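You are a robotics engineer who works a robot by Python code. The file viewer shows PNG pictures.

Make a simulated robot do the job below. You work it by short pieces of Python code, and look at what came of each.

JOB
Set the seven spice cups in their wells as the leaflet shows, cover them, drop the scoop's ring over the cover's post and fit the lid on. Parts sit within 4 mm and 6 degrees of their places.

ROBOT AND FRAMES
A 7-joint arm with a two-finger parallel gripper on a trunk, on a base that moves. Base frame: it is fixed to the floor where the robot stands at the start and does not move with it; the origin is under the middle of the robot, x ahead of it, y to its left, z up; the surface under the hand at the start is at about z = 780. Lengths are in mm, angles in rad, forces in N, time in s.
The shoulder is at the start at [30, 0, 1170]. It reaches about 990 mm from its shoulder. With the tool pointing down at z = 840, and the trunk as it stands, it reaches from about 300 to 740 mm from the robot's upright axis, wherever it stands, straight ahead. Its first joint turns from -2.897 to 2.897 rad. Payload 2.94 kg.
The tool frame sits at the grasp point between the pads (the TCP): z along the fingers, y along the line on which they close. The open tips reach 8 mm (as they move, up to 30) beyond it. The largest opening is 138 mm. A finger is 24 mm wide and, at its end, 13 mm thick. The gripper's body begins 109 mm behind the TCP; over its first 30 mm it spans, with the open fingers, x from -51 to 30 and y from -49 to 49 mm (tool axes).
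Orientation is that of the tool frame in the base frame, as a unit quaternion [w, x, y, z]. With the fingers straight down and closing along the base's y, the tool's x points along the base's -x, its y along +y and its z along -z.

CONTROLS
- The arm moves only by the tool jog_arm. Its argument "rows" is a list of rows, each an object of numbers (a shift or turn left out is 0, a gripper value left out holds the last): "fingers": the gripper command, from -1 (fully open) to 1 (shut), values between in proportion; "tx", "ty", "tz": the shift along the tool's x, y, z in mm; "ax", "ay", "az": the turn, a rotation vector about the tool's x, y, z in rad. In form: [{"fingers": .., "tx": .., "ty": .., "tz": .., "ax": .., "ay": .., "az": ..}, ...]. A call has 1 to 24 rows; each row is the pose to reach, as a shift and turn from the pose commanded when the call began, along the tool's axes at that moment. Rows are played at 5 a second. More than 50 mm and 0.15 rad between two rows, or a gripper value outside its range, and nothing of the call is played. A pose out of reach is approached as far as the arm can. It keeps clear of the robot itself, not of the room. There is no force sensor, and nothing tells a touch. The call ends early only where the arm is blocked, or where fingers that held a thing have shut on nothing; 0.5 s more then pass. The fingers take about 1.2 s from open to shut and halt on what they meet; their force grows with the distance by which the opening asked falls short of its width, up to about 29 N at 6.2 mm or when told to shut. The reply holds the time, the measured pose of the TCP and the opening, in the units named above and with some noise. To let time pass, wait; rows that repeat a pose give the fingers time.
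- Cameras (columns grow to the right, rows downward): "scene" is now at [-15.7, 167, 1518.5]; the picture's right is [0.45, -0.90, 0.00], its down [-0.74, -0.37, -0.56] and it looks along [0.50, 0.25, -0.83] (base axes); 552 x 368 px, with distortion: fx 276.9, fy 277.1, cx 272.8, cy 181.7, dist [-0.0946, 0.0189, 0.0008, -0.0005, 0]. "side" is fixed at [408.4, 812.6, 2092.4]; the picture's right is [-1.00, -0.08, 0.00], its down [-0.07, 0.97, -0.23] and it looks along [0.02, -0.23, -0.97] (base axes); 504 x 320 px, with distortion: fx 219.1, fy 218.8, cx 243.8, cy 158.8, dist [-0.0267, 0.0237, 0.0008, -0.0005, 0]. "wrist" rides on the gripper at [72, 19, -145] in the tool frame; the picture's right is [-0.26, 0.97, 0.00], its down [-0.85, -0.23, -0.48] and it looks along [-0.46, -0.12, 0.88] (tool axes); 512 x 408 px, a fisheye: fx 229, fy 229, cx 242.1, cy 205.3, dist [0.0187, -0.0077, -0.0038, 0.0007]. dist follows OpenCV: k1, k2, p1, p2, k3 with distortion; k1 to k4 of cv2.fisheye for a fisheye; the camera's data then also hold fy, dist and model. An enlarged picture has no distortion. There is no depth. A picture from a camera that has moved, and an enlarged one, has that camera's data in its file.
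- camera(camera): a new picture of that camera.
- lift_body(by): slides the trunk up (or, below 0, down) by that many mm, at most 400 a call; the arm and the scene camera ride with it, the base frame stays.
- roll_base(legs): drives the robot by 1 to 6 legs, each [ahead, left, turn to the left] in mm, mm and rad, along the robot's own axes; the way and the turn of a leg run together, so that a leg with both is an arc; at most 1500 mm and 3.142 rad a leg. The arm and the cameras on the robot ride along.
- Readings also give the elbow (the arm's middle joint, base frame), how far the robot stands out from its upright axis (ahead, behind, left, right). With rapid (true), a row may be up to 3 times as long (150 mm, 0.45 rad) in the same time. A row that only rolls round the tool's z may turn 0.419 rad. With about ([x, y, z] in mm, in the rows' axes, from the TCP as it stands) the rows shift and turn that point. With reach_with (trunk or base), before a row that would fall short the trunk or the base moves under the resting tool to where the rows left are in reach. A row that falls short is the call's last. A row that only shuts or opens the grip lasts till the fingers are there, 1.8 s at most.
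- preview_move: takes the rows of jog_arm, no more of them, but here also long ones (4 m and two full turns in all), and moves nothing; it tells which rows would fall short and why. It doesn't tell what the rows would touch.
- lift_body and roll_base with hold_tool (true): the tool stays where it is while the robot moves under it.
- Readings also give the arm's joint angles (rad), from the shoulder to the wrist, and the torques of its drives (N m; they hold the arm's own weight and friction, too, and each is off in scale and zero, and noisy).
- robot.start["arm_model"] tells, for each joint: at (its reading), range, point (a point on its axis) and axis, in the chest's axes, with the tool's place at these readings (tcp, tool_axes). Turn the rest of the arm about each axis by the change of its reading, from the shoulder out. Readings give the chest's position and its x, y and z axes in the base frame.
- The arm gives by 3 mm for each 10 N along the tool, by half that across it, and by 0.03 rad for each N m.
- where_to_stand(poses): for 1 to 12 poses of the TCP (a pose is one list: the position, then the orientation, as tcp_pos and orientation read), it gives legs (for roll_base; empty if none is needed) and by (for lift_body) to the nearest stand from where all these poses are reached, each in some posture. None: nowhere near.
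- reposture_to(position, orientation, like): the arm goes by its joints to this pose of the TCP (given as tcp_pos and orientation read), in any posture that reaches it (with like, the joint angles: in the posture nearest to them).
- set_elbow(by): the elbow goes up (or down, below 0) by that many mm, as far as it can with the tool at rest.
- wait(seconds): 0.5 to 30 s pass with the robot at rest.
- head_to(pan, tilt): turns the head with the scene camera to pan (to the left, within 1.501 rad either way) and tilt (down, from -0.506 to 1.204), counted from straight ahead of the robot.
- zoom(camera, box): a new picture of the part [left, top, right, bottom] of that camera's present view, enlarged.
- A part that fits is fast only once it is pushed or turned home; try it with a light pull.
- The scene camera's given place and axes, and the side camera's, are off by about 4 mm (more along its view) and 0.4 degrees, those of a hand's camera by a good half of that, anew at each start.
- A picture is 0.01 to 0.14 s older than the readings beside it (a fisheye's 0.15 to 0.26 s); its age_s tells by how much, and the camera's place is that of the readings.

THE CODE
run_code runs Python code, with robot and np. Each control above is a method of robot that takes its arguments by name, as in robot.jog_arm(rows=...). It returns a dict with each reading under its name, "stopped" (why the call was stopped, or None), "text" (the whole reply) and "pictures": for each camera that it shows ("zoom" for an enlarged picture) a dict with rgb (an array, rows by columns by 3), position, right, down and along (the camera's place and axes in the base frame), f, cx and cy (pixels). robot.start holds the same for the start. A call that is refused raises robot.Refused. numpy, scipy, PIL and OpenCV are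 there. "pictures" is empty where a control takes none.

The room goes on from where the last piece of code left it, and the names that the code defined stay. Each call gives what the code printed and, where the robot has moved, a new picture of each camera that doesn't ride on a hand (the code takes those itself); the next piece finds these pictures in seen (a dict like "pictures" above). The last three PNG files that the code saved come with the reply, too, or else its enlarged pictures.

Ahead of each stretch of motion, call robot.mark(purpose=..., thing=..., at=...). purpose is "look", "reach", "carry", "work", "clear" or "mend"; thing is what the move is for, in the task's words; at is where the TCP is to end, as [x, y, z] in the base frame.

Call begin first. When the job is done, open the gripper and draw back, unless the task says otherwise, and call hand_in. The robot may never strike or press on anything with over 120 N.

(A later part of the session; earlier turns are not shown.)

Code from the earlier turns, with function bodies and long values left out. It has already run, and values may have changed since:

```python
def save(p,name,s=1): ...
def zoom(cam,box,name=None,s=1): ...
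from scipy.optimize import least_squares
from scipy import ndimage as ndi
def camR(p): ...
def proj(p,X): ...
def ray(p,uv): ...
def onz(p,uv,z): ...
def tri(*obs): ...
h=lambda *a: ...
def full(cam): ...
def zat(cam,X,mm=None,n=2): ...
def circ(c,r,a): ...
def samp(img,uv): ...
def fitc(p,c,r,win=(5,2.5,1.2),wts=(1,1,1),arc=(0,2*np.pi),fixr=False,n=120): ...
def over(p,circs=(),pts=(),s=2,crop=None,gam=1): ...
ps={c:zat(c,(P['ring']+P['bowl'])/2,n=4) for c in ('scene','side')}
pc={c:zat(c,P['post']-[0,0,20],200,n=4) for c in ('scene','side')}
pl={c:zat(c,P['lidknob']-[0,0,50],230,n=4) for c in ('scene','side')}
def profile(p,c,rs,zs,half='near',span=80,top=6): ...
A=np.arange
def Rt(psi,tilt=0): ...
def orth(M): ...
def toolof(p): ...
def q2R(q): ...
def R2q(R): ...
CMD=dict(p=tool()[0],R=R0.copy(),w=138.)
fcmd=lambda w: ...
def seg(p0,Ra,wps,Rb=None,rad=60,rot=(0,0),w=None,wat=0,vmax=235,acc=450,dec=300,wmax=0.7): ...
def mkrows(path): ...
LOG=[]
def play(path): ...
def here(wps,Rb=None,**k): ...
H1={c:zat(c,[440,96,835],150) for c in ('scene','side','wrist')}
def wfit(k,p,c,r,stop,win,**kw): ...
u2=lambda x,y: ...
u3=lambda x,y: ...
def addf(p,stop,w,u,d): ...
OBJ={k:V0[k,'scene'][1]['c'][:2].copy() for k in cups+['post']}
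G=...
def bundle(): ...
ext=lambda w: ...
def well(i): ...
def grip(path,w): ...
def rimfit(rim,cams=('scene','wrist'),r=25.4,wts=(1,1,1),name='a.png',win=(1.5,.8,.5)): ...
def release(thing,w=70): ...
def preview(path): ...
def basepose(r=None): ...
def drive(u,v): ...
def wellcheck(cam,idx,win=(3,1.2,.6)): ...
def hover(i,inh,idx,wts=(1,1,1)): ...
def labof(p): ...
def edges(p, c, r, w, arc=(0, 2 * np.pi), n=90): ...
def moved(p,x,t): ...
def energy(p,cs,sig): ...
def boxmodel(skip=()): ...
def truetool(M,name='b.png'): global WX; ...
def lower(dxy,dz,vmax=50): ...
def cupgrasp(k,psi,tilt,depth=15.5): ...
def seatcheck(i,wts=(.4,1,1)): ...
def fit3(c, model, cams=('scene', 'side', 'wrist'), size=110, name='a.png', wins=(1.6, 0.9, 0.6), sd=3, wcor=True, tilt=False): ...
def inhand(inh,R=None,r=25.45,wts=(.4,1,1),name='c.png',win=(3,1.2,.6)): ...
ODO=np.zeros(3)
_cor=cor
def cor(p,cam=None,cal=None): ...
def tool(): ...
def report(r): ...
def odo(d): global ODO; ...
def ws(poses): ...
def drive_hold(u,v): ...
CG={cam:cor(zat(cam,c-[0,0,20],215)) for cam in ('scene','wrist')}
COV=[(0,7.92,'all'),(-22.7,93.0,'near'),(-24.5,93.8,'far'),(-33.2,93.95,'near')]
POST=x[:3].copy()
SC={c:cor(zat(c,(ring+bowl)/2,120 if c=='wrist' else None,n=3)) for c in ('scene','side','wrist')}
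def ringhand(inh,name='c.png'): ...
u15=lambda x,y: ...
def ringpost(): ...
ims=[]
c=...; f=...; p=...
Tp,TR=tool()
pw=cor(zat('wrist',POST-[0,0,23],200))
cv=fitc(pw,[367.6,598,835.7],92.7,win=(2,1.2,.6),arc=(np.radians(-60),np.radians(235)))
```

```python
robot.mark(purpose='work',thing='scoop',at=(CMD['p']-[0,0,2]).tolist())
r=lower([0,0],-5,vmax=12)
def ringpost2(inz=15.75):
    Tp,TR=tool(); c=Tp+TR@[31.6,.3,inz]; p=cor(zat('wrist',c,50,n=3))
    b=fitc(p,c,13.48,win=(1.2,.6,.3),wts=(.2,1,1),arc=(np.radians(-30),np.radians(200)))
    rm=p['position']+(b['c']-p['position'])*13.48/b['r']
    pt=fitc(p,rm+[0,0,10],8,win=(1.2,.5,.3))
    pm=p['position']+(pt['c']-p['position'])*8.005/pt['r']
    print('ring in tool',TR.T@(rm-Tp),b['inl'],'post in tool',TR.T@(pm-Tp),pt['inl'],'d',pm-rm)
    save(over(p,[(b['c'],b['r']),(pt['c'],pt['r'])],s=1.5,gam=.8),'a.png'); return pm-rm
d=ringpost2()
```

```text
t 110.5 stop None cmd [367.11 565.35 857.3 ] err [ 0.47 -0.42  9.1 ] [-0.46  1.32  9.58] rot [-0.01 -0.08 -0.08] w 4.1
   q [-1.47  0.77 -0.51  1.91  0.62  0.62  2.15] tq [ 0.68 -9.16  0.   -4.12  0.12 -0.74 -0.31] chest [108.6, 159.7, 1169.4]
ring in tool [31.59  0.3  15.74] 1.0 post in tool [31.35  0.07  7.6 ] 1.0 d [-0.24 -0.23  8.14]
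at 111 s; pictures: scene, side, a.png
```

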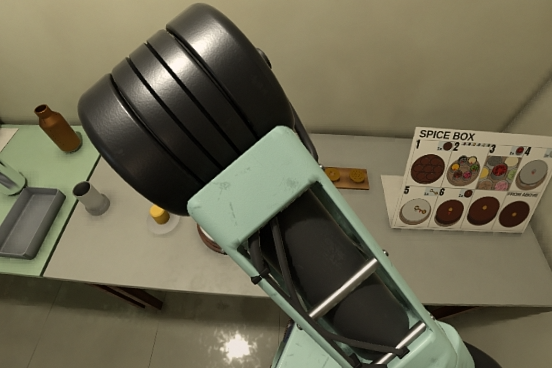

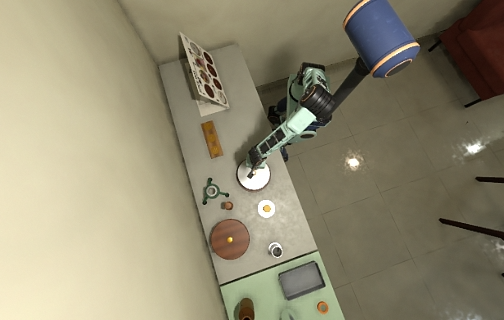

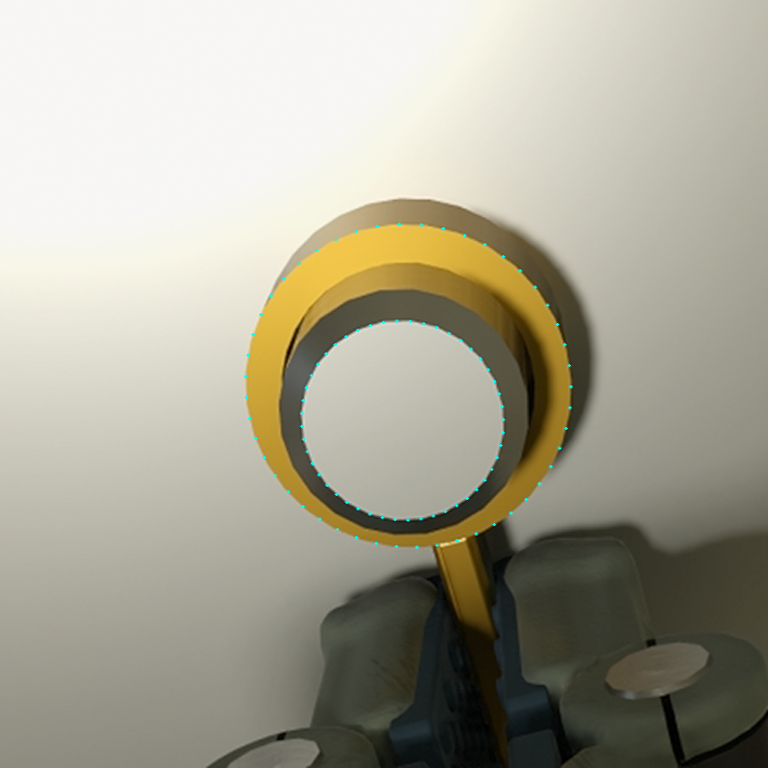

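```python
def width(p,c,zs):
    d=c[:2]-p['position'][:2]; n=np.array([-d[1],d[0],0]); n/=np.linalg.norm(n); out=[]
    s=np.arange(-18,18,.02)
    for dz in zs:
        v=samp(p['rgb'].astype(float),proj(p,c+[0,0,dz]+s[:,None]*n)); y=v[:,0]-v[:,2]
        g=ndi.gaussian_filter1d(y,15,order=1); out.append((s[np.argmax(g*(s<-11.8))],s[np.argmin(g*(s>11.8))]))
    return np.array(out)
for nm,p in (('scene0',_cor(ps['scene'])),('scene1',SC['scene']),('side0',_cor(ps['side'])),('side1',SC['side'])):
    c=np.array([796.4,319.6,791.]); d=c[:2]-p['position'][:2]; a0=np.arctan2(d[1],d[0])
    pts=[]; img=p['rgb'].astype(float); y=(img[...,0]-img[...,2])[...,None]
    for a in np.radians(np.arange(0,360,4)):
        if abs((np.degrees(a)-273+180)%360-180)<38: continue
        z=791 if np.cos(a-a0)>0 else 779
        rr=np.arange(11,17.5,.02); v=samp(y,proj(p,circ([c[0],c[1],z],rr,a)))[:,0]
        i=np.argmin(ndi.gaussian_filter1d(v,25,order=1)); pts.append(circ([c[0],c[1],z],rr[i],a))
    pts=np.array(pts); top=pts[:,2]>785; u=d/np.linalg.norm(d)
    o=least_squares(lambda q:np.linalg.norm(pts[:,:2]-q[:2]-np.outer(~top,u)*q[3],axis=1)-q[2],[c[0],c[1],13.6,0],loss='cauchy',f_scale=.2)
    print(nm,o.x,'rms',o.fun.std().round(2),'height',12-o.x[3]*(p['position'][2]-785)/np.linalg.norm(d))
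```

```text
scene0 [796.19 319.68  13.61   0.3 ] rms 0.09 height 11.730721961812616
scene1 [796.09 319.45  13.54  -0.03] rms 0.08 height 12.028996586646844
side0 [797.62 320.02  13.3   -0.76] rms 0.38 height 13.580745639269223
side1 [797.44 320.49  13.7    0.48] rms 0.31 height 10.998973990961662
at 111 s; pictures: none, as the robot has not moved
```

```python
def hubs(p,uvs):
    T,R=toolof(p['raw']); T=T-ODO; o=R.T@(p['position']-T)
    for uv in uvs:
        d=R.T@ray(p,uv); print('  ',o+d*(12.6-o[0])/d[0])
hubs(SC['wrist'],[u2(*a) for a in ((293,638),(710,536),(211,850),(783,714),(428,506),(579,467))])
Tp,TR=tool(); p=cor(zat('wrist',Tp+TR@[10,0,22],90)); u18=lambda x,y:(np.array([x,y])+.5)/1.8-.5
hubs(p,[u18(*a) for a in ((317,596),(638,522),(252,827),(671,732),(447,449),(489,441))])
p1=_cor(H1['wrist']); p1['position']=p1['position']-ODO
hubs(p1,[u2(*a) for a in ((148,655),(856,476),(37,823),(983,601),(280,548),(714,433))])
save(over(cor(zat('wrist',Tp+TR@[14,0,26],30)),s=2,gam=.6),'a.png')
for L in LOG[-7:]: print(L[0],L[1],L[-1]['joint torques'])
```

```text
[ 12.6  -23.85  -6.56]
   [12.6  23.67 -7.26]
   [ 12.6  -24.94 -47.16]
   [ 12.6   24.79 -46.65]
   [ 12.6  -10.02  25.34]
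   [12.6  10.45 25.22]
   [ 12.6  -15.56  -8.43]
   [12.6  17.2  -9.92]
   [ 12.6  -16.42 -48.55]
   [ 12.6   16.25 -48.8 ]
   [12.6  -2.93 24.75]
   [12.6   2.24 23.74]
   [ 12.6  -53.84  -9.25]
   [12.6  53.61 -8.55]
   [ 12.6  -54.39 -49.37]
   [ 12.6   54.53 -48.62]
   [ 12.6  -39.09  23.  ]
   [12.6  39.62 24.11]
98.6 [369.58 597.53 871.  ] [-0.03, -18.62, -0.59, -7.28, -0.16, 0.09, -0.26]
102.3 [797.58 287.23 829.8 ] [-0.4, -26.09, -1.89, -9.06, -0.1, 0.04, -0.31]
103.9 [797.28 287.53 809.7 ] [-0.06, -25.56, -1.88, -9.21, -0.19, 0.06, -0.27]
107.7 [369.78 567.73 897.7 ] [0.53, -17.03, -1.74, -6.8, -0.13, -0.07, -0.34]
108.5 [367.98 567.13 885.3 ] [0.65, -16.83, -1.86, -6.34, -0.12, 0.17, -0.34]
109.8 [367.58 564.93 866.5 ] [0.77, -13.28, -0.84, -5.78, -0.01, -0.29, -0.3]
110.5 [367.58 564.93 866.4 ] [0.68, -9.16, 0.0, -4.12, 0.12, -0.74, -0.31]
at 111 s; pictures: a.png
```

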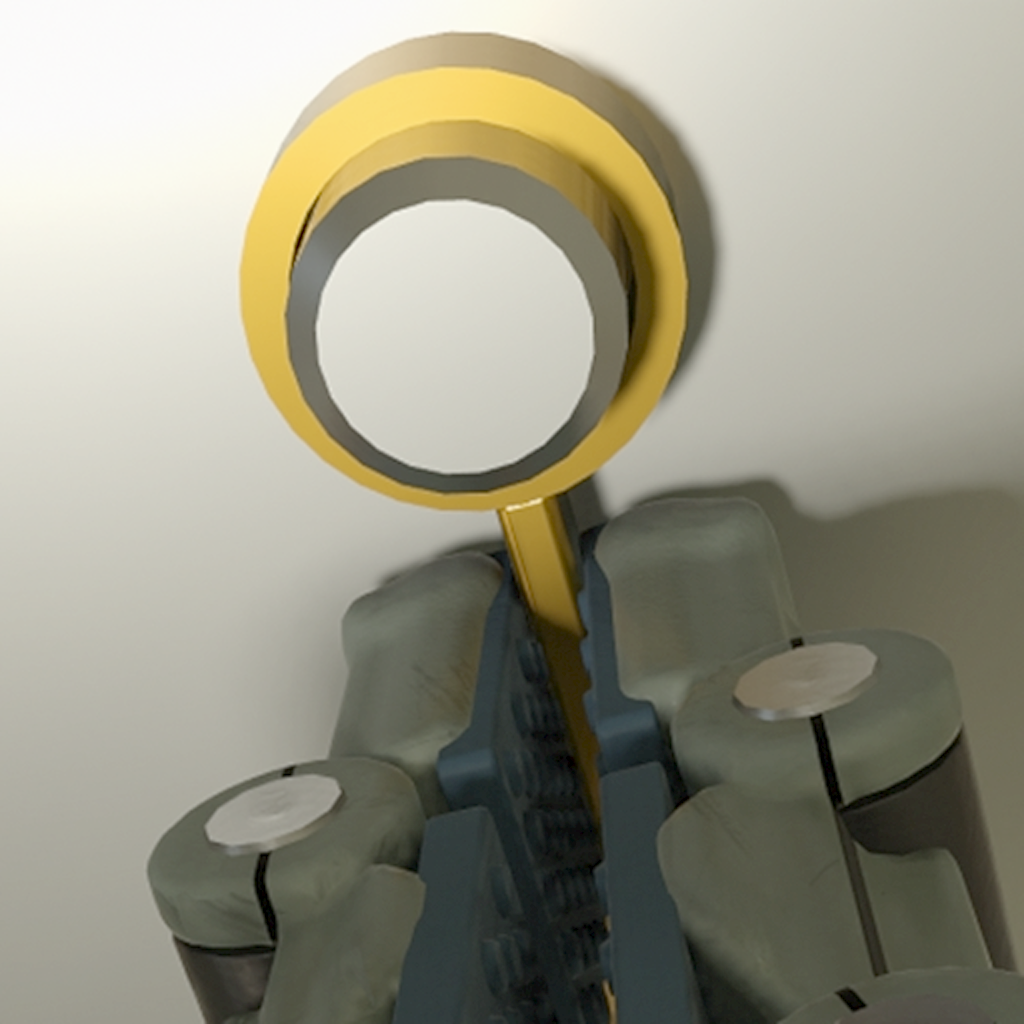

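```python
robot.mark(purpose='clear',thing='scoop',at=(CMD['p']+[0,0,60]).tolist())
p0=CMD['p'].copy(); R=CMD['R']
r=play([(p0+[0,0,4],R,None),(p0+[0,0,6.5],R,18),(p0+[0,0,8],R,None),(p0+[0,0,9],R,None)])
d=ringpost2(20)
Tp,TR=tool(); save(over(cor(zat('wrist',Tp+TR@[0,0,24],110)),s=1.8,gam=.7),'b.png')
```

```text
t 111.7 stop None cmd [367.11 565.35 866.3 ] err [-0.53 -0.72  1.2 ] [-1.52 -1.37  1.29] rot [-0.02 -0.08 -0.13] w 18.0
   q [-1.47  0.76 -0.51  1.92  0.62  0.62  2.15] tq [  0.07 -17.47  -1.88  -6.4   -0.26   0.16  -0.3 ] chest [111.2, 162.2, 1168.8]
ring in tool [31.74  0.86 16.35] 1.0 post in tool [31.56  0.68  8.16] 1.0 d [-0.19 -0.17  8.2 ]
at 112 s; pictures: scene, side, a.png, b.png
```

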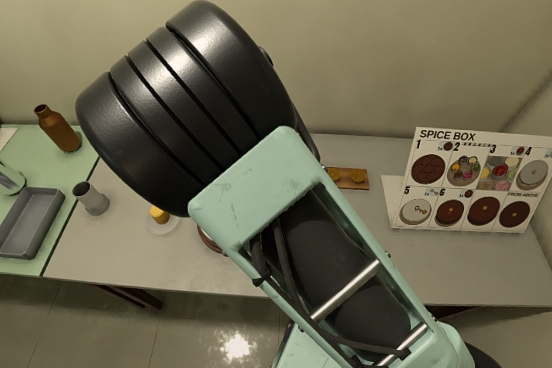

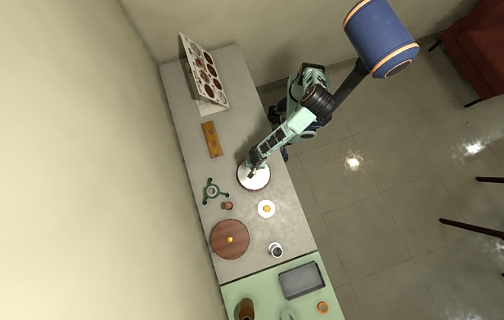

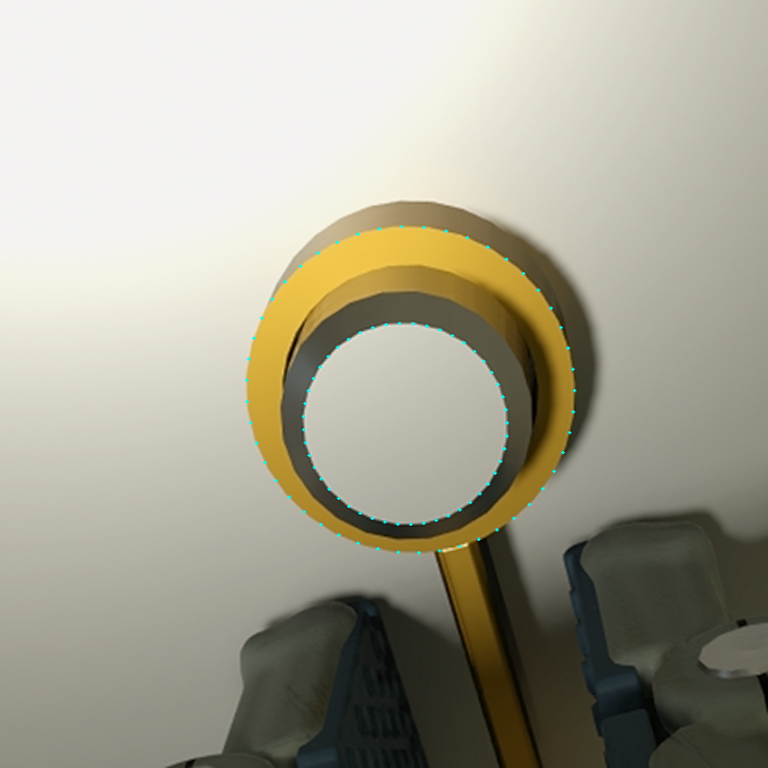

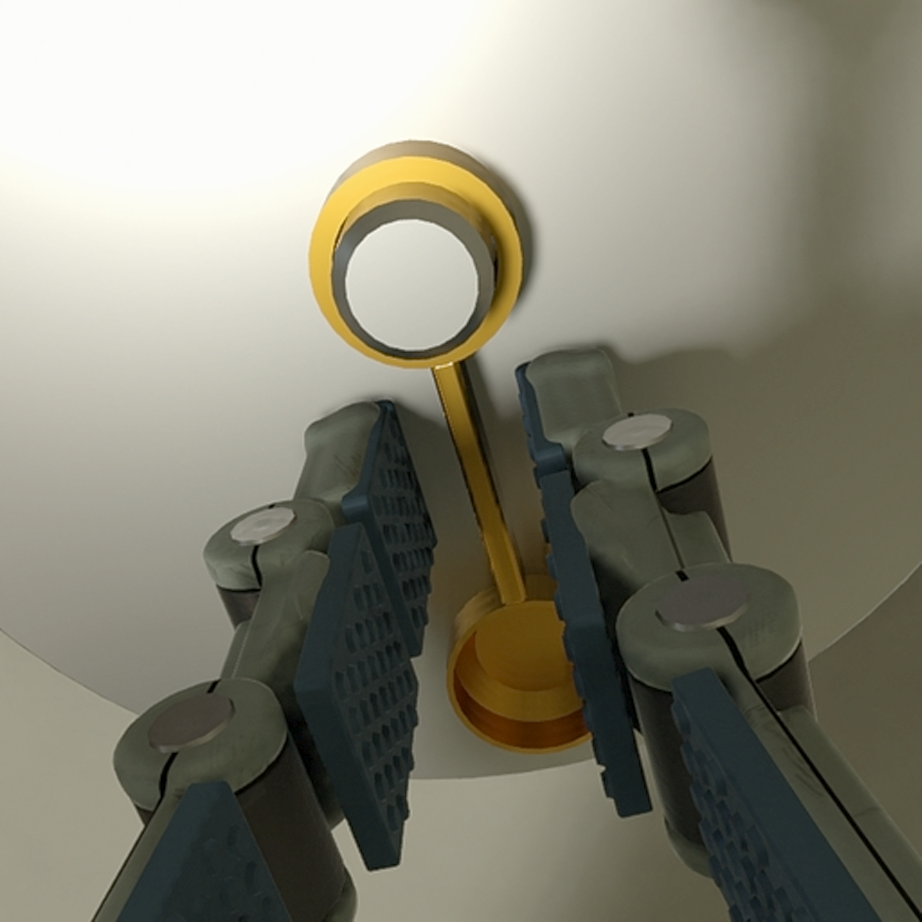

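```python
play(preview(here([CMD['p']+[0,0,85]],Rt(-62),rot=(30,0),w=52,wat=30)))
robot.mark(purpose='reach',thing='lid',at=[473,966,890])
drive(165,470)
for cam in ('scene','side'):
    p=cor(zat(cam,POST,n=4)); f=fitc(p,POST,7.95,win=(1.6,.8,.4)); print(cam,f['c']-POST,f['r'],f['inl'])
    if cam=='scene':
        c=f['c']; P1=p
        print('ring',profile(p,c,A(13.2,13.9,.1),A(828,853,.1),'near',70,4),profile(p,c,A(10.2,10.9,.1),A(840,853,.1),'near',70,3))
        save(over(p,s=6,crop=(c+[0,-30,-15],1100),gam=.8),'a.png')
KN=np.array([472.5,966.5,875.5])
PL={c:cor(zat(c,KN-[0,0,50],240,n=3)) for c in ('scene','side')}
save(np.hstack([over(PL['scene'],[(KN,14.3),(KN-[0,0,29],104),(KN-[0,0,97],104)],s=2)[:,100:1000],over(PL['side'],[(KN,14.3),(KN-[0,0,29],104)],s=2.3,crop=(KN,744))]),'b.png')
```

```text
7 every row is in reach
t 113.4 stop None cmd [367.11 565.35 951.3 ] err [ 0.47 -0.12  0.8 ] [-0.43  0.28  1.15] rot [ 0.26  0.08 -0.19] w 52.0
   q [-1.46  0.57 -0.5   1.91  0.39  0.76  1.82] tq [  0.1  -15.22  -1.05  -8.4   -0.22   0.13  -0.22] chest [111.2, 162.2, 1168.9]
dR deg [0.02 0.   0.09]
t 117.0 stop None cmd [222.86 897.65 951.3 ] err [ 0.32 -0.02  2.4 ] [ 0.25 -0.49  1.53] rot [ 0.2   0.07 -0.33] w 52.0
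   q [-1.46  0.57 -0.5   1.91  0.39  0.76  1.82] tq [  0.36 -16.26  -0.78  -7.91  -0.04  -0.04  -0.31] chest [-32.2, 494.3, 1169.4]
base [-32.6, 498.0, 0.001] u,v 165.15918000000002 466.99793000000005 [313.0, 283.0, 497.0, 283.0]
scene [-0.02  0.53  0.  ] 7.4763885505189345 0.8916666666666667
ring [(848.4, 13.6, 1.8), (828.0, 13.6, 1.8), (851.5, 13.2, 1.8), (844.8, 13.9, 1.7)] [(852.5, 10.9, 1.9), (840.0, 10.2, 1.7), (846.0, 10.2, 1.7)]
side [-0.27 -0.25  0.  ] 8.05636833093906 1.0
at 117 s; pictures: scene, side, a.png, b.png
```

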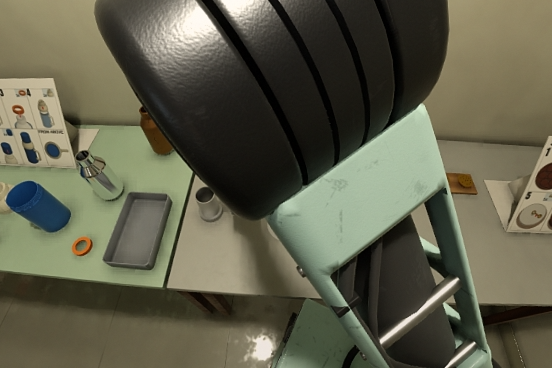

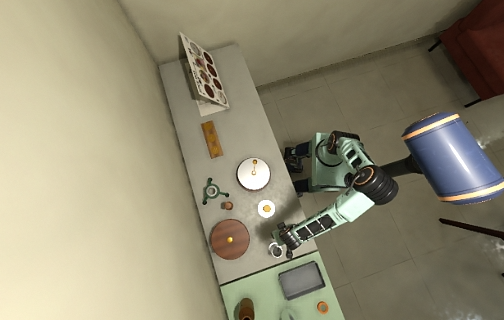

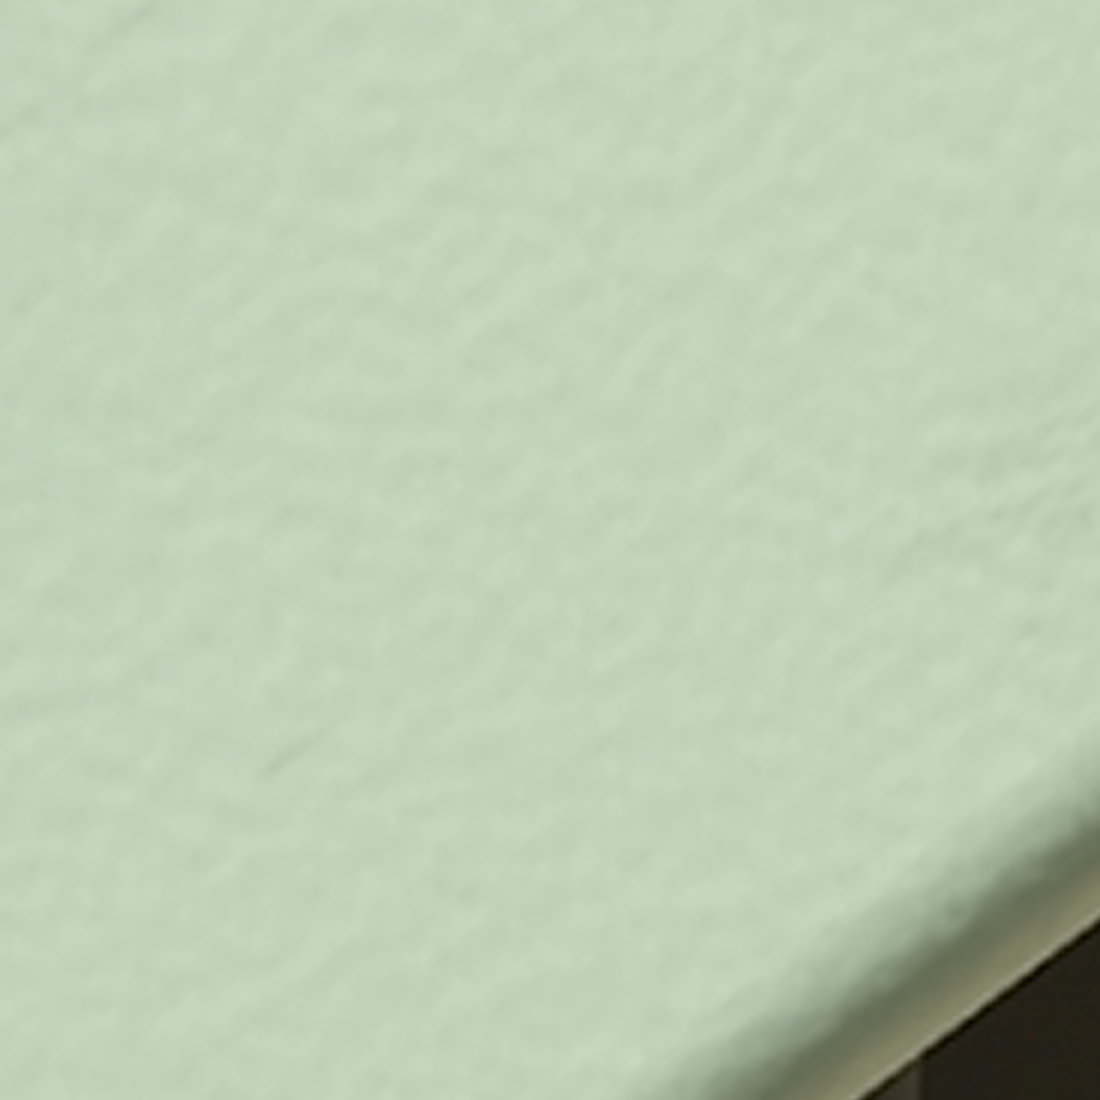

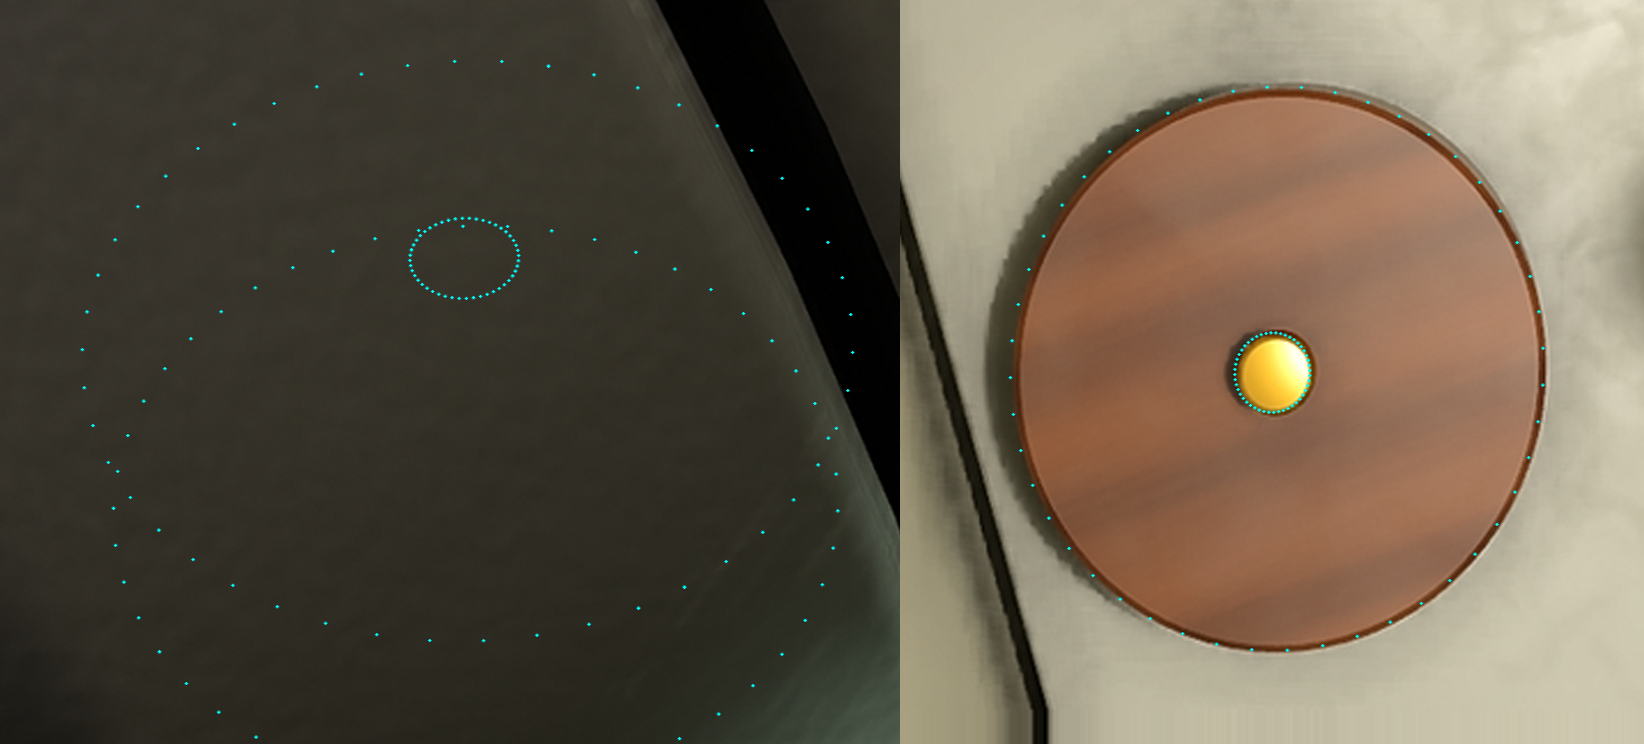

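```python
f=fitc(PL['side'],KN+[-1,.7,-26],101.5,win=(1.5,.8)); print(f['c'],f['r'],f['inl']); f2=fitc(PL['side'],KN+[-1,.7,0],13.3,win=(1.5,.8)); print(f2['c'],f2['r'],f2['inl'])
KN[:2]=f['c'][:2]
p=_cor(pl['scene']); print(profile(p,KN,A(98,110,.1),A(774,860,.2),'near',85,4),profile(p,KN,A(8,18,.1),A(845,882,.2),'near',85,6),profile(p,KN,A(12,18,.1),A(870,882,.2),'far',95,2))
PW=cor(zat('wrist',POST+[0,-25,-10],130,n=3)); save(over(PW,s=2,gam=.8),'c.png')
g=np.r_[KN[:2],886]; Rg=Rt(22)
r=play(preview(here([[g[0],g[1],952],g+[0,0,28]],Rg,rad=[(80,30)],rot=(0,25))))
print(r['elbow'])
p=cor(zat('scene',POST,n=4)); f=fitc(p,POST,7.95,win=(1.6,.8,.4)); print(f['c']-POST,f['r'],f['inl'])
c=f['c']; P1=p
print('ring',profile(p,c,A(13.2,13.9,.1),A(828,853,.1),'near',70,4),profile(p,c,A(10.2,10.9,.1),A(840,853,.1),'near',70,3))
save(over(p,s=6,crop=(c+[0,-30,-15],1100),gam=.8),'a.png')
PK=cor(zat('wrist',KN-[0,0,20],220)); save(over(PK,[(KN,14.3),(KN-[0,0,26],101.5)],s=1.8),'b.png')
```

```text
[471.27 967.19 849.5 ] 100.90309035158677 1.0
[471.32 967.21 875.5 ] 12.937135068952202 0.7916666666666666
[(777.8, 104.0, 9.6), (846.0, 104.2, 7.4), (849.0, 101.2, 4.3), (852.0, 104.4, 4.2)] [(869.8, 8.0, 8.6), (873.4, 14.1, 8.4), (872.0, 8.0, 7.0), (877.0, 14.9, 6.8), (847.6, 11.1, 6.7), (845.0, 8.0, 6.6)] [(875.2, 13.8, 7.0), (881.8, 15.2, 1.8)]
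14 every row is in reach
t 120.1 stop None cmd [471.27 967.19 914.  ] err [ 2.62 -0.36  0.9 ] [1.88 0.36 1.09] rot [-0.1   0.08 -0.13] w 52.0
   q [-0.83  1.11 -0.12  0.88  0.12  1.16  0.35] tq [ -0.58 -25.49   0.03 -10.43  -0.14   0.01  -0.19] chest [-32.6, 494.4, 1170.0]
[226.3, 739.7, 1297.4]
[-0.58 -1.31  0.  ] 8.628178116991808 0.8416666666666667
ring [(828.0, 13.4, 4.7), (834.3, 13.2, 4.0), (835.1, 13.2, 4.0), (835.8, 13.9, 3.9)] [(840.7, 10.2, 4.1), (842.6, 10.2, 3.8), (852.9, 10.2, 1.8)]
at 120 s; pictures: scene, side, c.png, a.png, b.png
```

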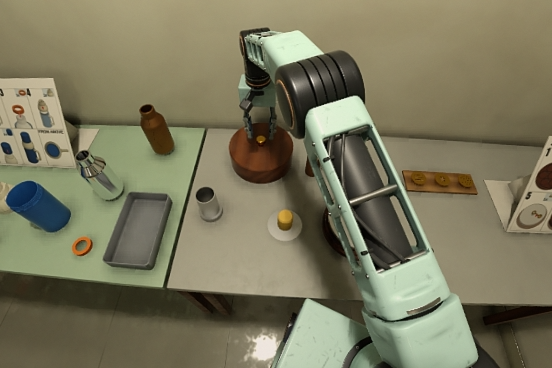

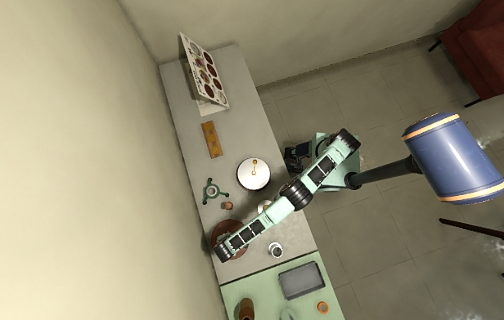

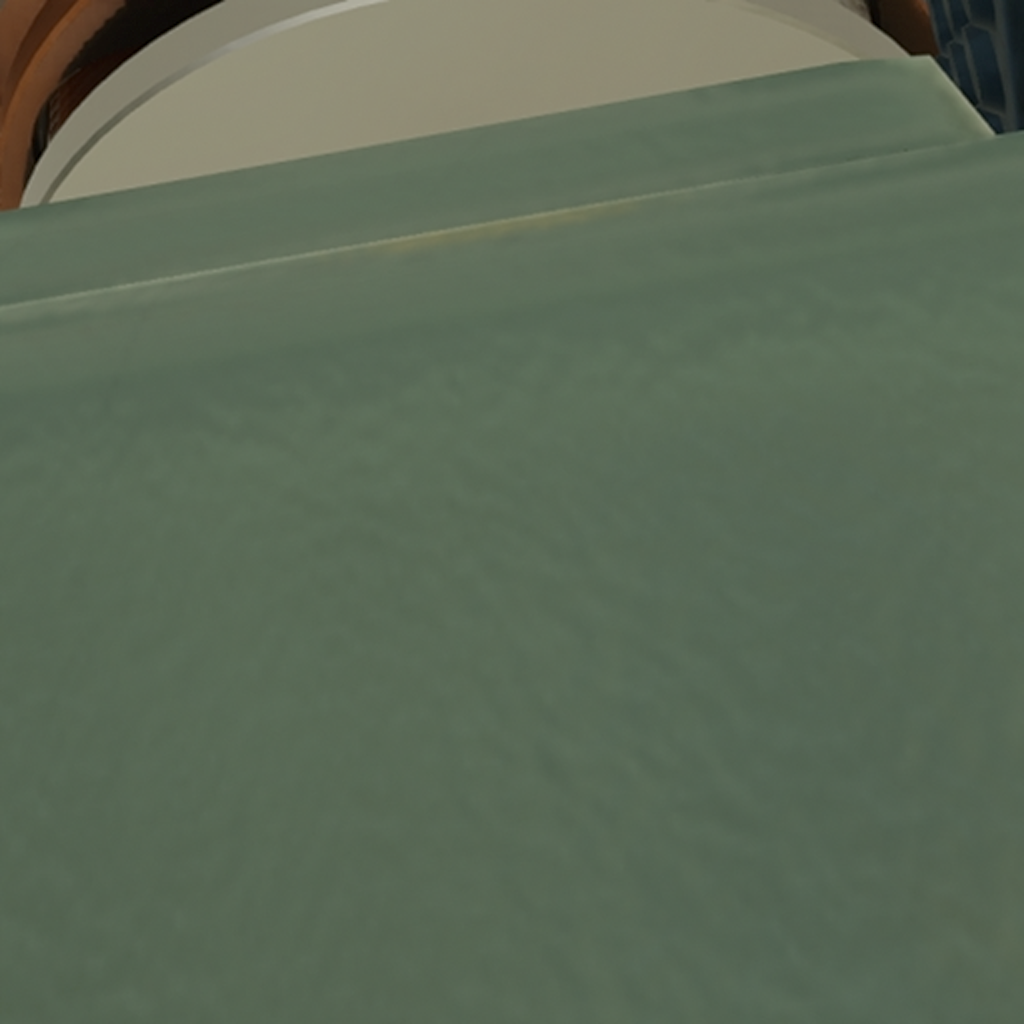

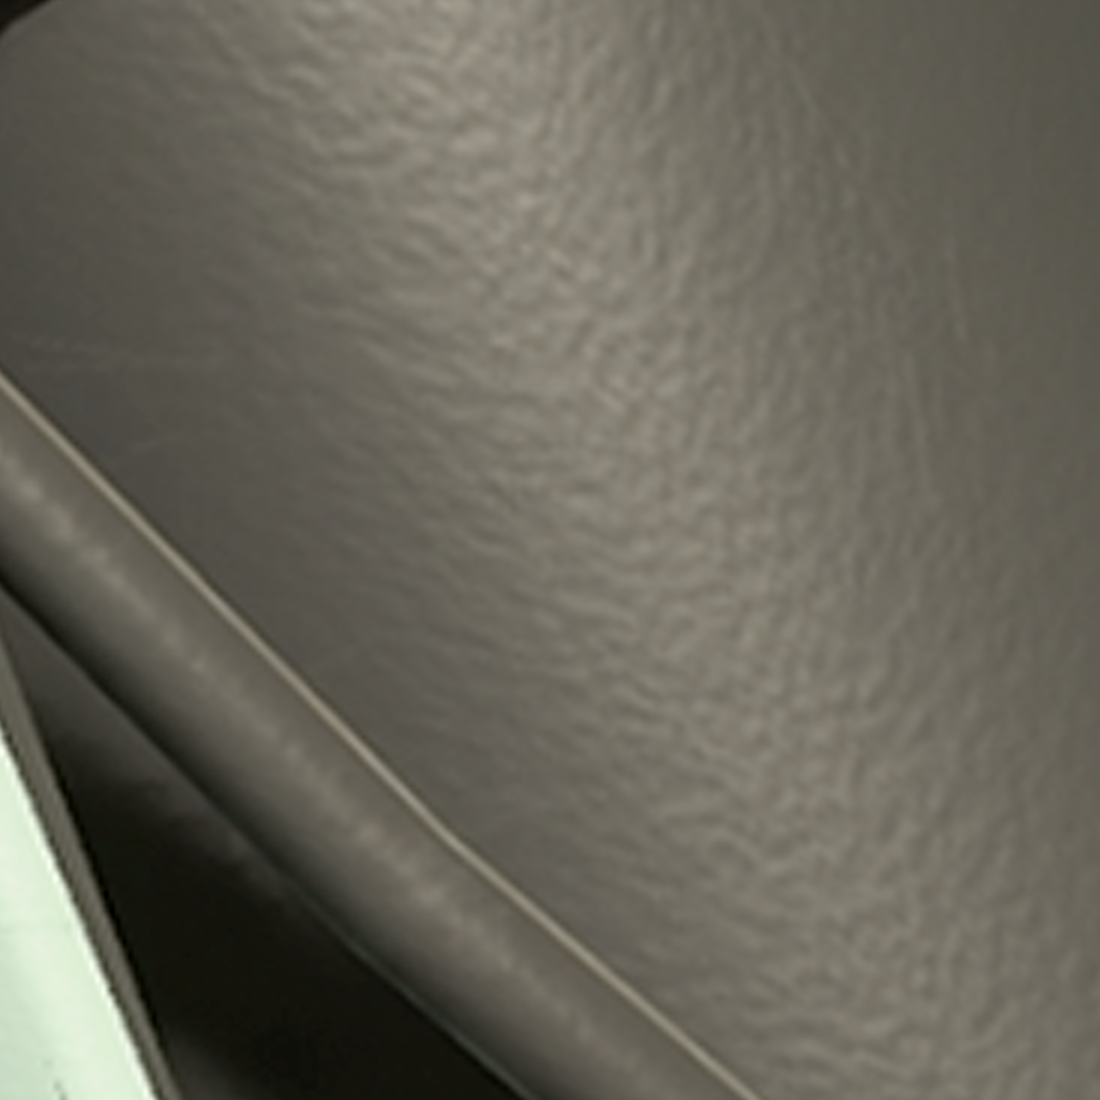

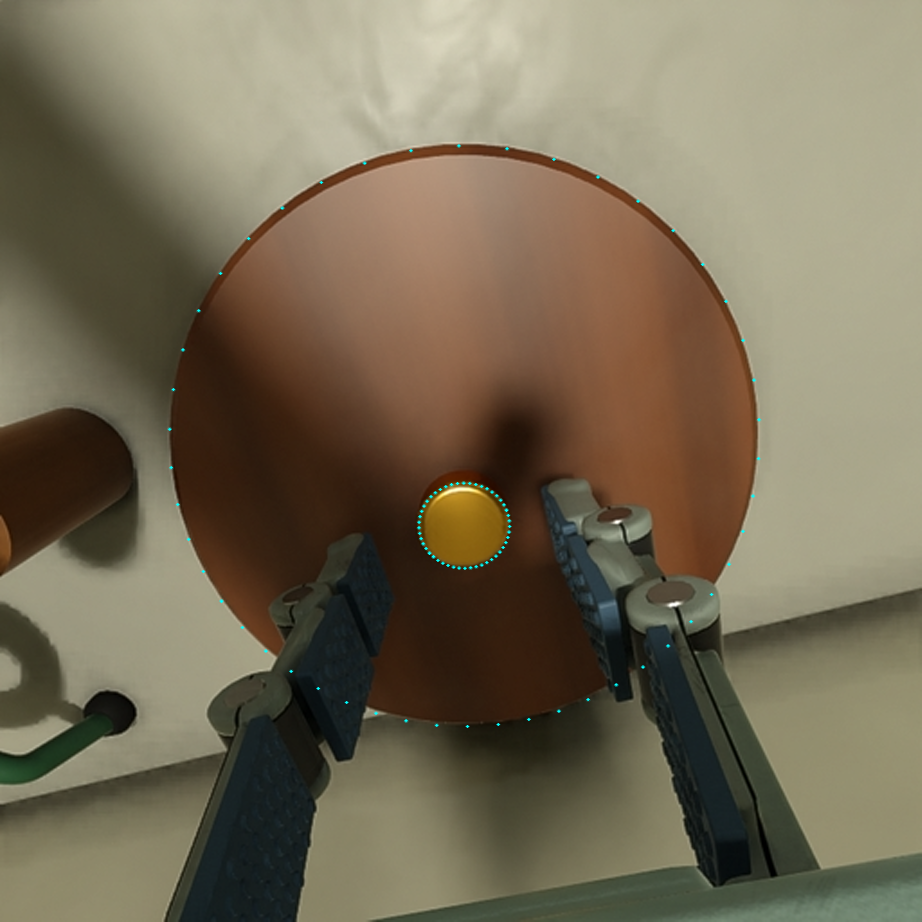

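```python
Tp,TR=tool(); p=cor(zat('wrist',Tp+TR@[31.63,.3,15.75],50)); o=TR.T@(p['position']-Tp)
sh=(proj(p,Tp+TR@[31.6,.3,15.75])+.5)*1.5-.5-[408.5,388]; print(sh)
def tp(x,y,z):
    d=TR.T@ray(p,u15(x+sh[0],y+sh[1])); return o+d*(z-o[2])/d[2]
rc=np.array([31.6,.3]); ex=np.array([-.26,.966])
for Hh in (20,22,24):
    out=[]
    for (x,y),zpost in (((643,300),40.35),((631,330),28.56),((594,358),7.6)):
        z=zpost+Hh; s=(tp(x,y,z)[:2]-rc)@ex-13.48; out.append((round(s,2),round(z-15.75,1),round(s/(z-15.75),3)))
    print(Hh,out)
f=fitc(PK,KN-[0,0,26.5],100,win=(1.6,.8),arc=(np.radians(100),np.radians(300))); print(f['c'],f['r'],f['inl'])
f=fitc(PK,KN-[0,0,29.5],103,win=(1.2,.6),wts=(.3,1,1)); print(f['c'],f['r'],f['inl'])
m=PK['position']+(f['c']-PK['position'])*104/f['r']; print('lid edge in tool',TR.T@(m-Tp), m-Tp)
LID=[(-29.3,104.05,'near'),(-27.5,102.3,'far'),(-97.2,104.0,'near')]
x=fit3(KN,LID,cams=('scene',),size=240,sd=1.5)
```

```text
[-9.65 12.7 ]
20 [(np.float64(9.12), 44.6, np.float64(0.204)), (np.float64(7.15), 32.8, np.float64(0.218)), (np.float64(2.49), 11.9, np.float64(0.21))]
22 [(np.float64(9.27), 46.6, np.float64(0.199)), (np.float64(7.28), 34.8, np.float64(0.209)), (np.float64(2.59), 13.9, np.float64(0.187))]
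24 [(np.float64(9.42), 48.6, np.float64(0.194)), (np.float64(7.42), 36.8, np.float64(0.202)), (np.float64(2.69), 15.9, np.float64(0.17))]
[470.49 966.9  849.  ] 101.11329200046714 1.0
[471.42 966.97 846.  ] 102.44683110942627 0.8666666666666667
lid edge in tool [ 0.65 -0.09 72.3 ] [ -0.67  -0.45 -72.3 ]
    scene -29.3 104.05 84 inl 0.86 med -0.05
    scene -27.5 102.3 53 inl 0.47 med -0.11
    scene -97.2 104.0 44 inl 0.89 med 0.05
fit3 [471.63 966.83 874.9   -0.     0.  ]
at 120 s; pictures: a.png
```

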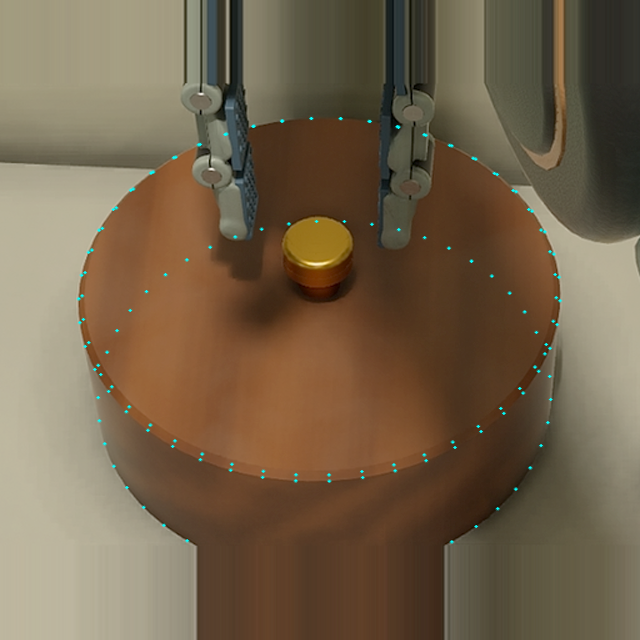

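```python
g=np.r_[CMD['p'][:2]+[-1.8,-.5],884]
r=play(grip(here([g],vmax=70),0))
assert 25<r['gripper_width']<34
LG=cor(zat('wrist',KN-[0,0,20],220))
t=np.r_[well(0)[:2]+[-.8,-.4],948]
robot.mark(purpose='carry',thing='lid',at=[t[0],t[1],902])
m=g+(t-g)*0.36; m[2]=1040
r=play(preview(here([[g[0],g[1],1040],m],rad=[(50,40)],acc=350)))
pw=cor(zat('wrist',POST+[0,-25,-10],110,n=3)); save(over(pw,s=2,gam=.8),'a.png')
f=fitc(pw,POST,7.95,win=(2.5,1.2,.6,.3)); c=f['c']; print(c,f['r'],f['inl'])
print('ring',profile(pw,c,A(13.0,14.0,.1),A(828,853,.1),'near',70,4),profile(pw,c,A(10.2,10.9,.1),A(840,853,.1),'near',70,3))
Tp,TR=tool(); L2=cor(zat('wrist',Tp+TR@(Rg.T@(KN-[0,0,20]-g)),220)); save(np.hstack([over(LG,s=1.5),over(L2,s=1.5)]),'b.png')
```

```text
t 122.1 stop None cmd [469.47 966.69 884.  ] err [ 1.12 -0.66  0.1 ] [ 0.06 -0.85  0.32] rot [-0.03  0.14 -0.27] w 29.9
   q [-0.83  1.15 -0.12  0.9   0.12  1.1   0.35] tq [  0.27 -25.39   0.49 -10.16   0.11  -0.06  -0.33] chest [-32.7, 494.3, 1170.0]
11 every row is in reach
t 124.8 stop None cmd [ 433.13  834.04 1040.  ] err [-0.84 -0.91 -0.2 ] [1.16 0.86 0.81] rot [-0.04  0.15 -0.21] w 29.9
   q [-0.78  0.6  -0.17  1.48  0.11  1.08  0.2 ] tq [  0.21 -21.56   0.08 -11.72  -0.24  -0.08  -0.33] chest [-32.5, 494.5, 1169.9]
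[369.72 597.32 857.06] 9.77773751961656 1.0
ring [(836.9, 13.8, 6.4), (848.9, 13.9, 5.2), (852.6, 13.0, 5.2)] [(849.1, 10.9, 5.6), (851.8, 10.9, 5.1), (843.1, 10.2, 4.2)]
at 125 s; pictures: scene, side, a.png, b.png
```

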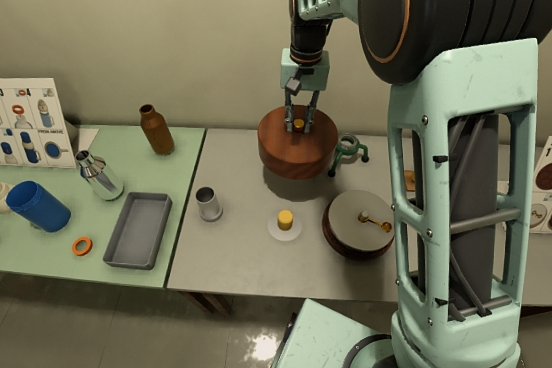

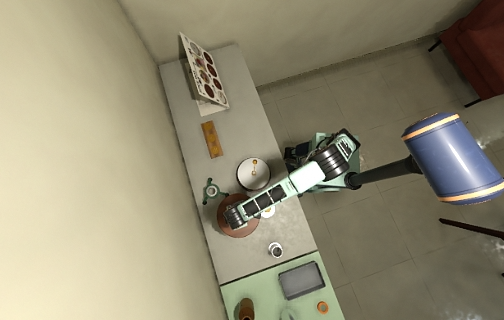

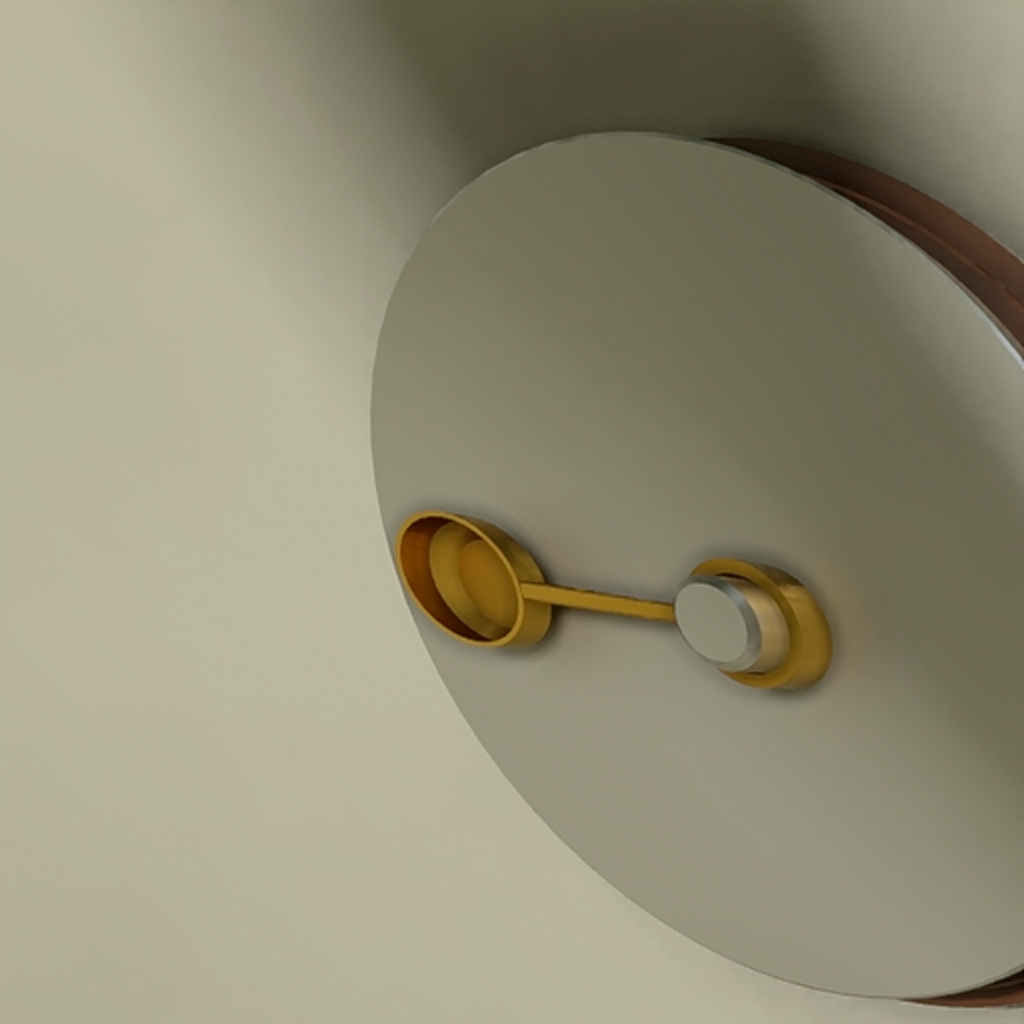

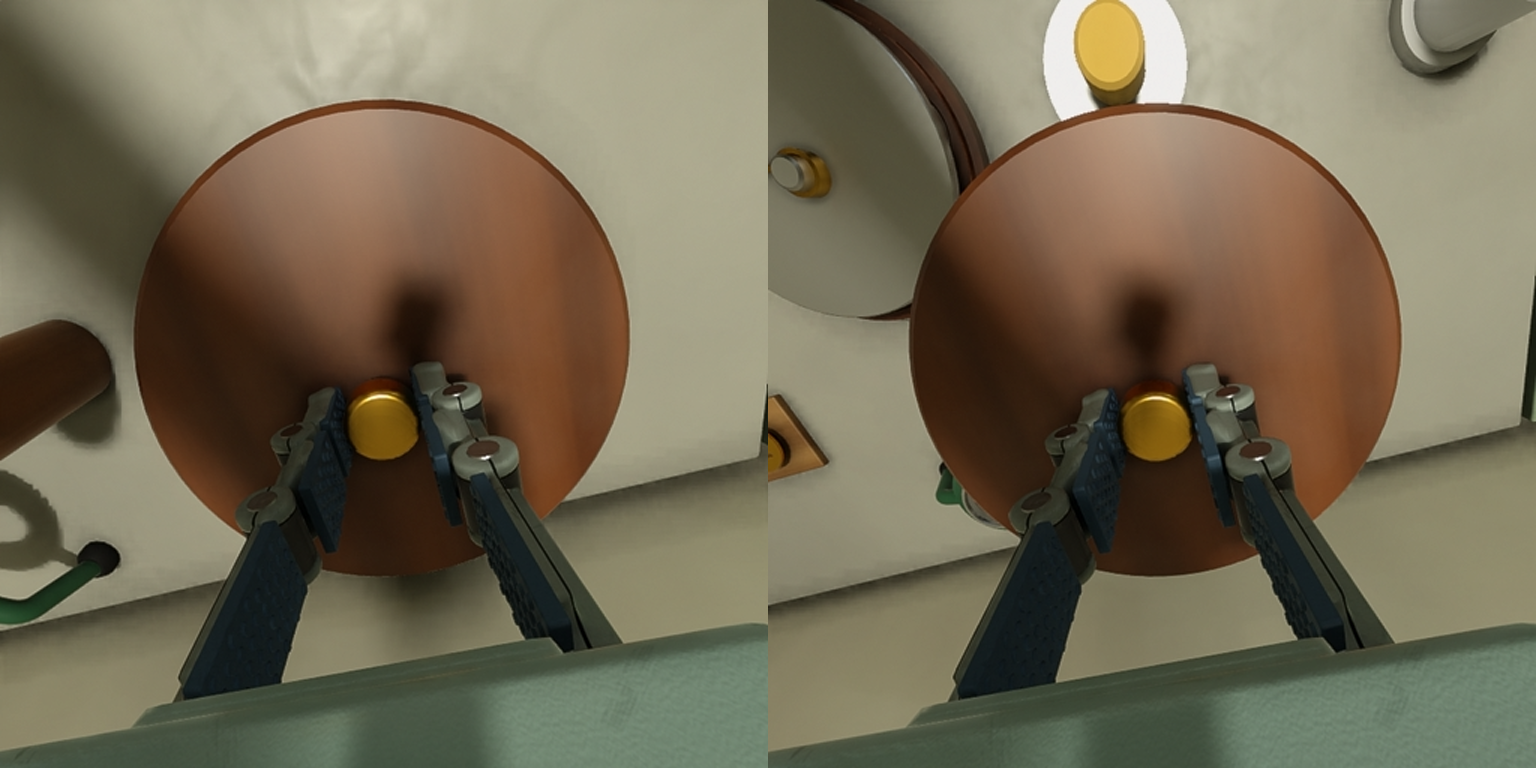

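```python
ims=[]
f=fitc(pw,onz(pw,u2(711,622),857),7.95,win=(.6,.4,.3)); c=f['c']; print(c,f['r'],f['inl'])
print('ring',profile(pw,c,A(13.0,14.0,.1),A(828,851,.1),'near',88,3),profile(pw,c,A(10.0,10.9,.1),A(840,851,.1),'near',80,2))
ims.append(over(pw,[(c,7.95),(c-[0,0,12],13.45),(c-[0,0,24],13.45)],s=6,crop=(c-[0,0,12],700),gam=.8))
p=cor(zat('scene',POST,n=4)); f=fitc(p,POST,7.95,win=(1.2,.7,.4)); c=f['c']; print(c-POST,f['r'],f['inl'])
print('ring',profile(p,c,A(13.0,14,.1),A(828,851,.1),'near',88,3),profile(p,c,A(10.0,10.9,.1),A(840,851,.1),'near',80,2))
ims.append(over(p,s=4,crop=(c+[0,-25,-12],700),gam=.7))
save(np.hstack(ims),'b.png')
BOX=[(-9.6,97.5,'near'),(-0.6,97.55,'near'),(-10.2,104.2,'near')]
x=fit3(POST,COV,cams=('scene','side'),size=230,tilt=True,name='a.png')
p=cor(zat('scene',POST-[0,0,45],230,n=3)); print(profile(p,well(0),A(94,108,.1),A(775,810,.2),'near',85,5))
Tp,TR=tool(); x=fit3(CMD['p']+[1,.3,-9.2],LID,cams=('scene','side'),size=240,tilt=True,name='c.png',wins=(2.5,1.2,.6)); print(x[:3]-CMD['p'])
```

```text
[369.69 595.53 857.  ] 8.059804992173431 1.0
ring [(834.1, 13.9, 6.2), (846.1, 13.9, 5.8), (850.9, 13.8, 5.5)] [(846.3, 10.9, 5.9), (849.2, 10.9, 5.4)]
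[ 1.21 -1.18  0.  ] 7.964037800152672 1.0
ring [(831.5, 13.0, 5.7), (849.0, 13.0, 5.7), (844.9, 13.9, 5.4)] [(844.2, 10.9, 5.5), (840.0, 10.9, 4.8)]
    scene 0 7.92 90 inl 0.88 med 0.03
    scene -22.7 93.0 87 inl 0.77 med -0.01
    scene -24.5 93.8 21 inl 0.43 med -0.03
    scene -33.2 93.95 78 inl 0.78 med -0.04
    side 0 7.92 62 inl 0.55 med -0.15
    side -22.7 93.0 68 inl 0.94 med -0.02
    side -24.5 93.8 83 inl 0.78 med -0.09
    side -33.2 93.95 17 inl 0.94 med -0.03
fit3 [369.43 597.73 859.33   1.75  -0.15]
[(807.0, 96.4, 5.0), (809.6, 96.6, 4.8), (781.2, 103.5, 4.6), (809.6, 97.8, 4.4), (796.2, 95.7, 4.2)]
    scene -29.3 104.05 89 inl 0.99 med -0.00
    scene -27.5 102.3 61 inl 0.87 med 0.01
    scene -97.2 104.0 25 inl 0.92 med 0.04
    side -29.3 104.05 22 inl 1.00 med -0.01
    side -27.5 102.3 51 inl 0.88 med 0.06
    side -97.2 104.0 11 inl 0.55 med -0.05
fit3 [ 435.    834.62 1031.23   -0.05    0.13]
[ 1.87  0.58 -8.77]
at 125 s; pictures: b.png, a.png, c.png
```

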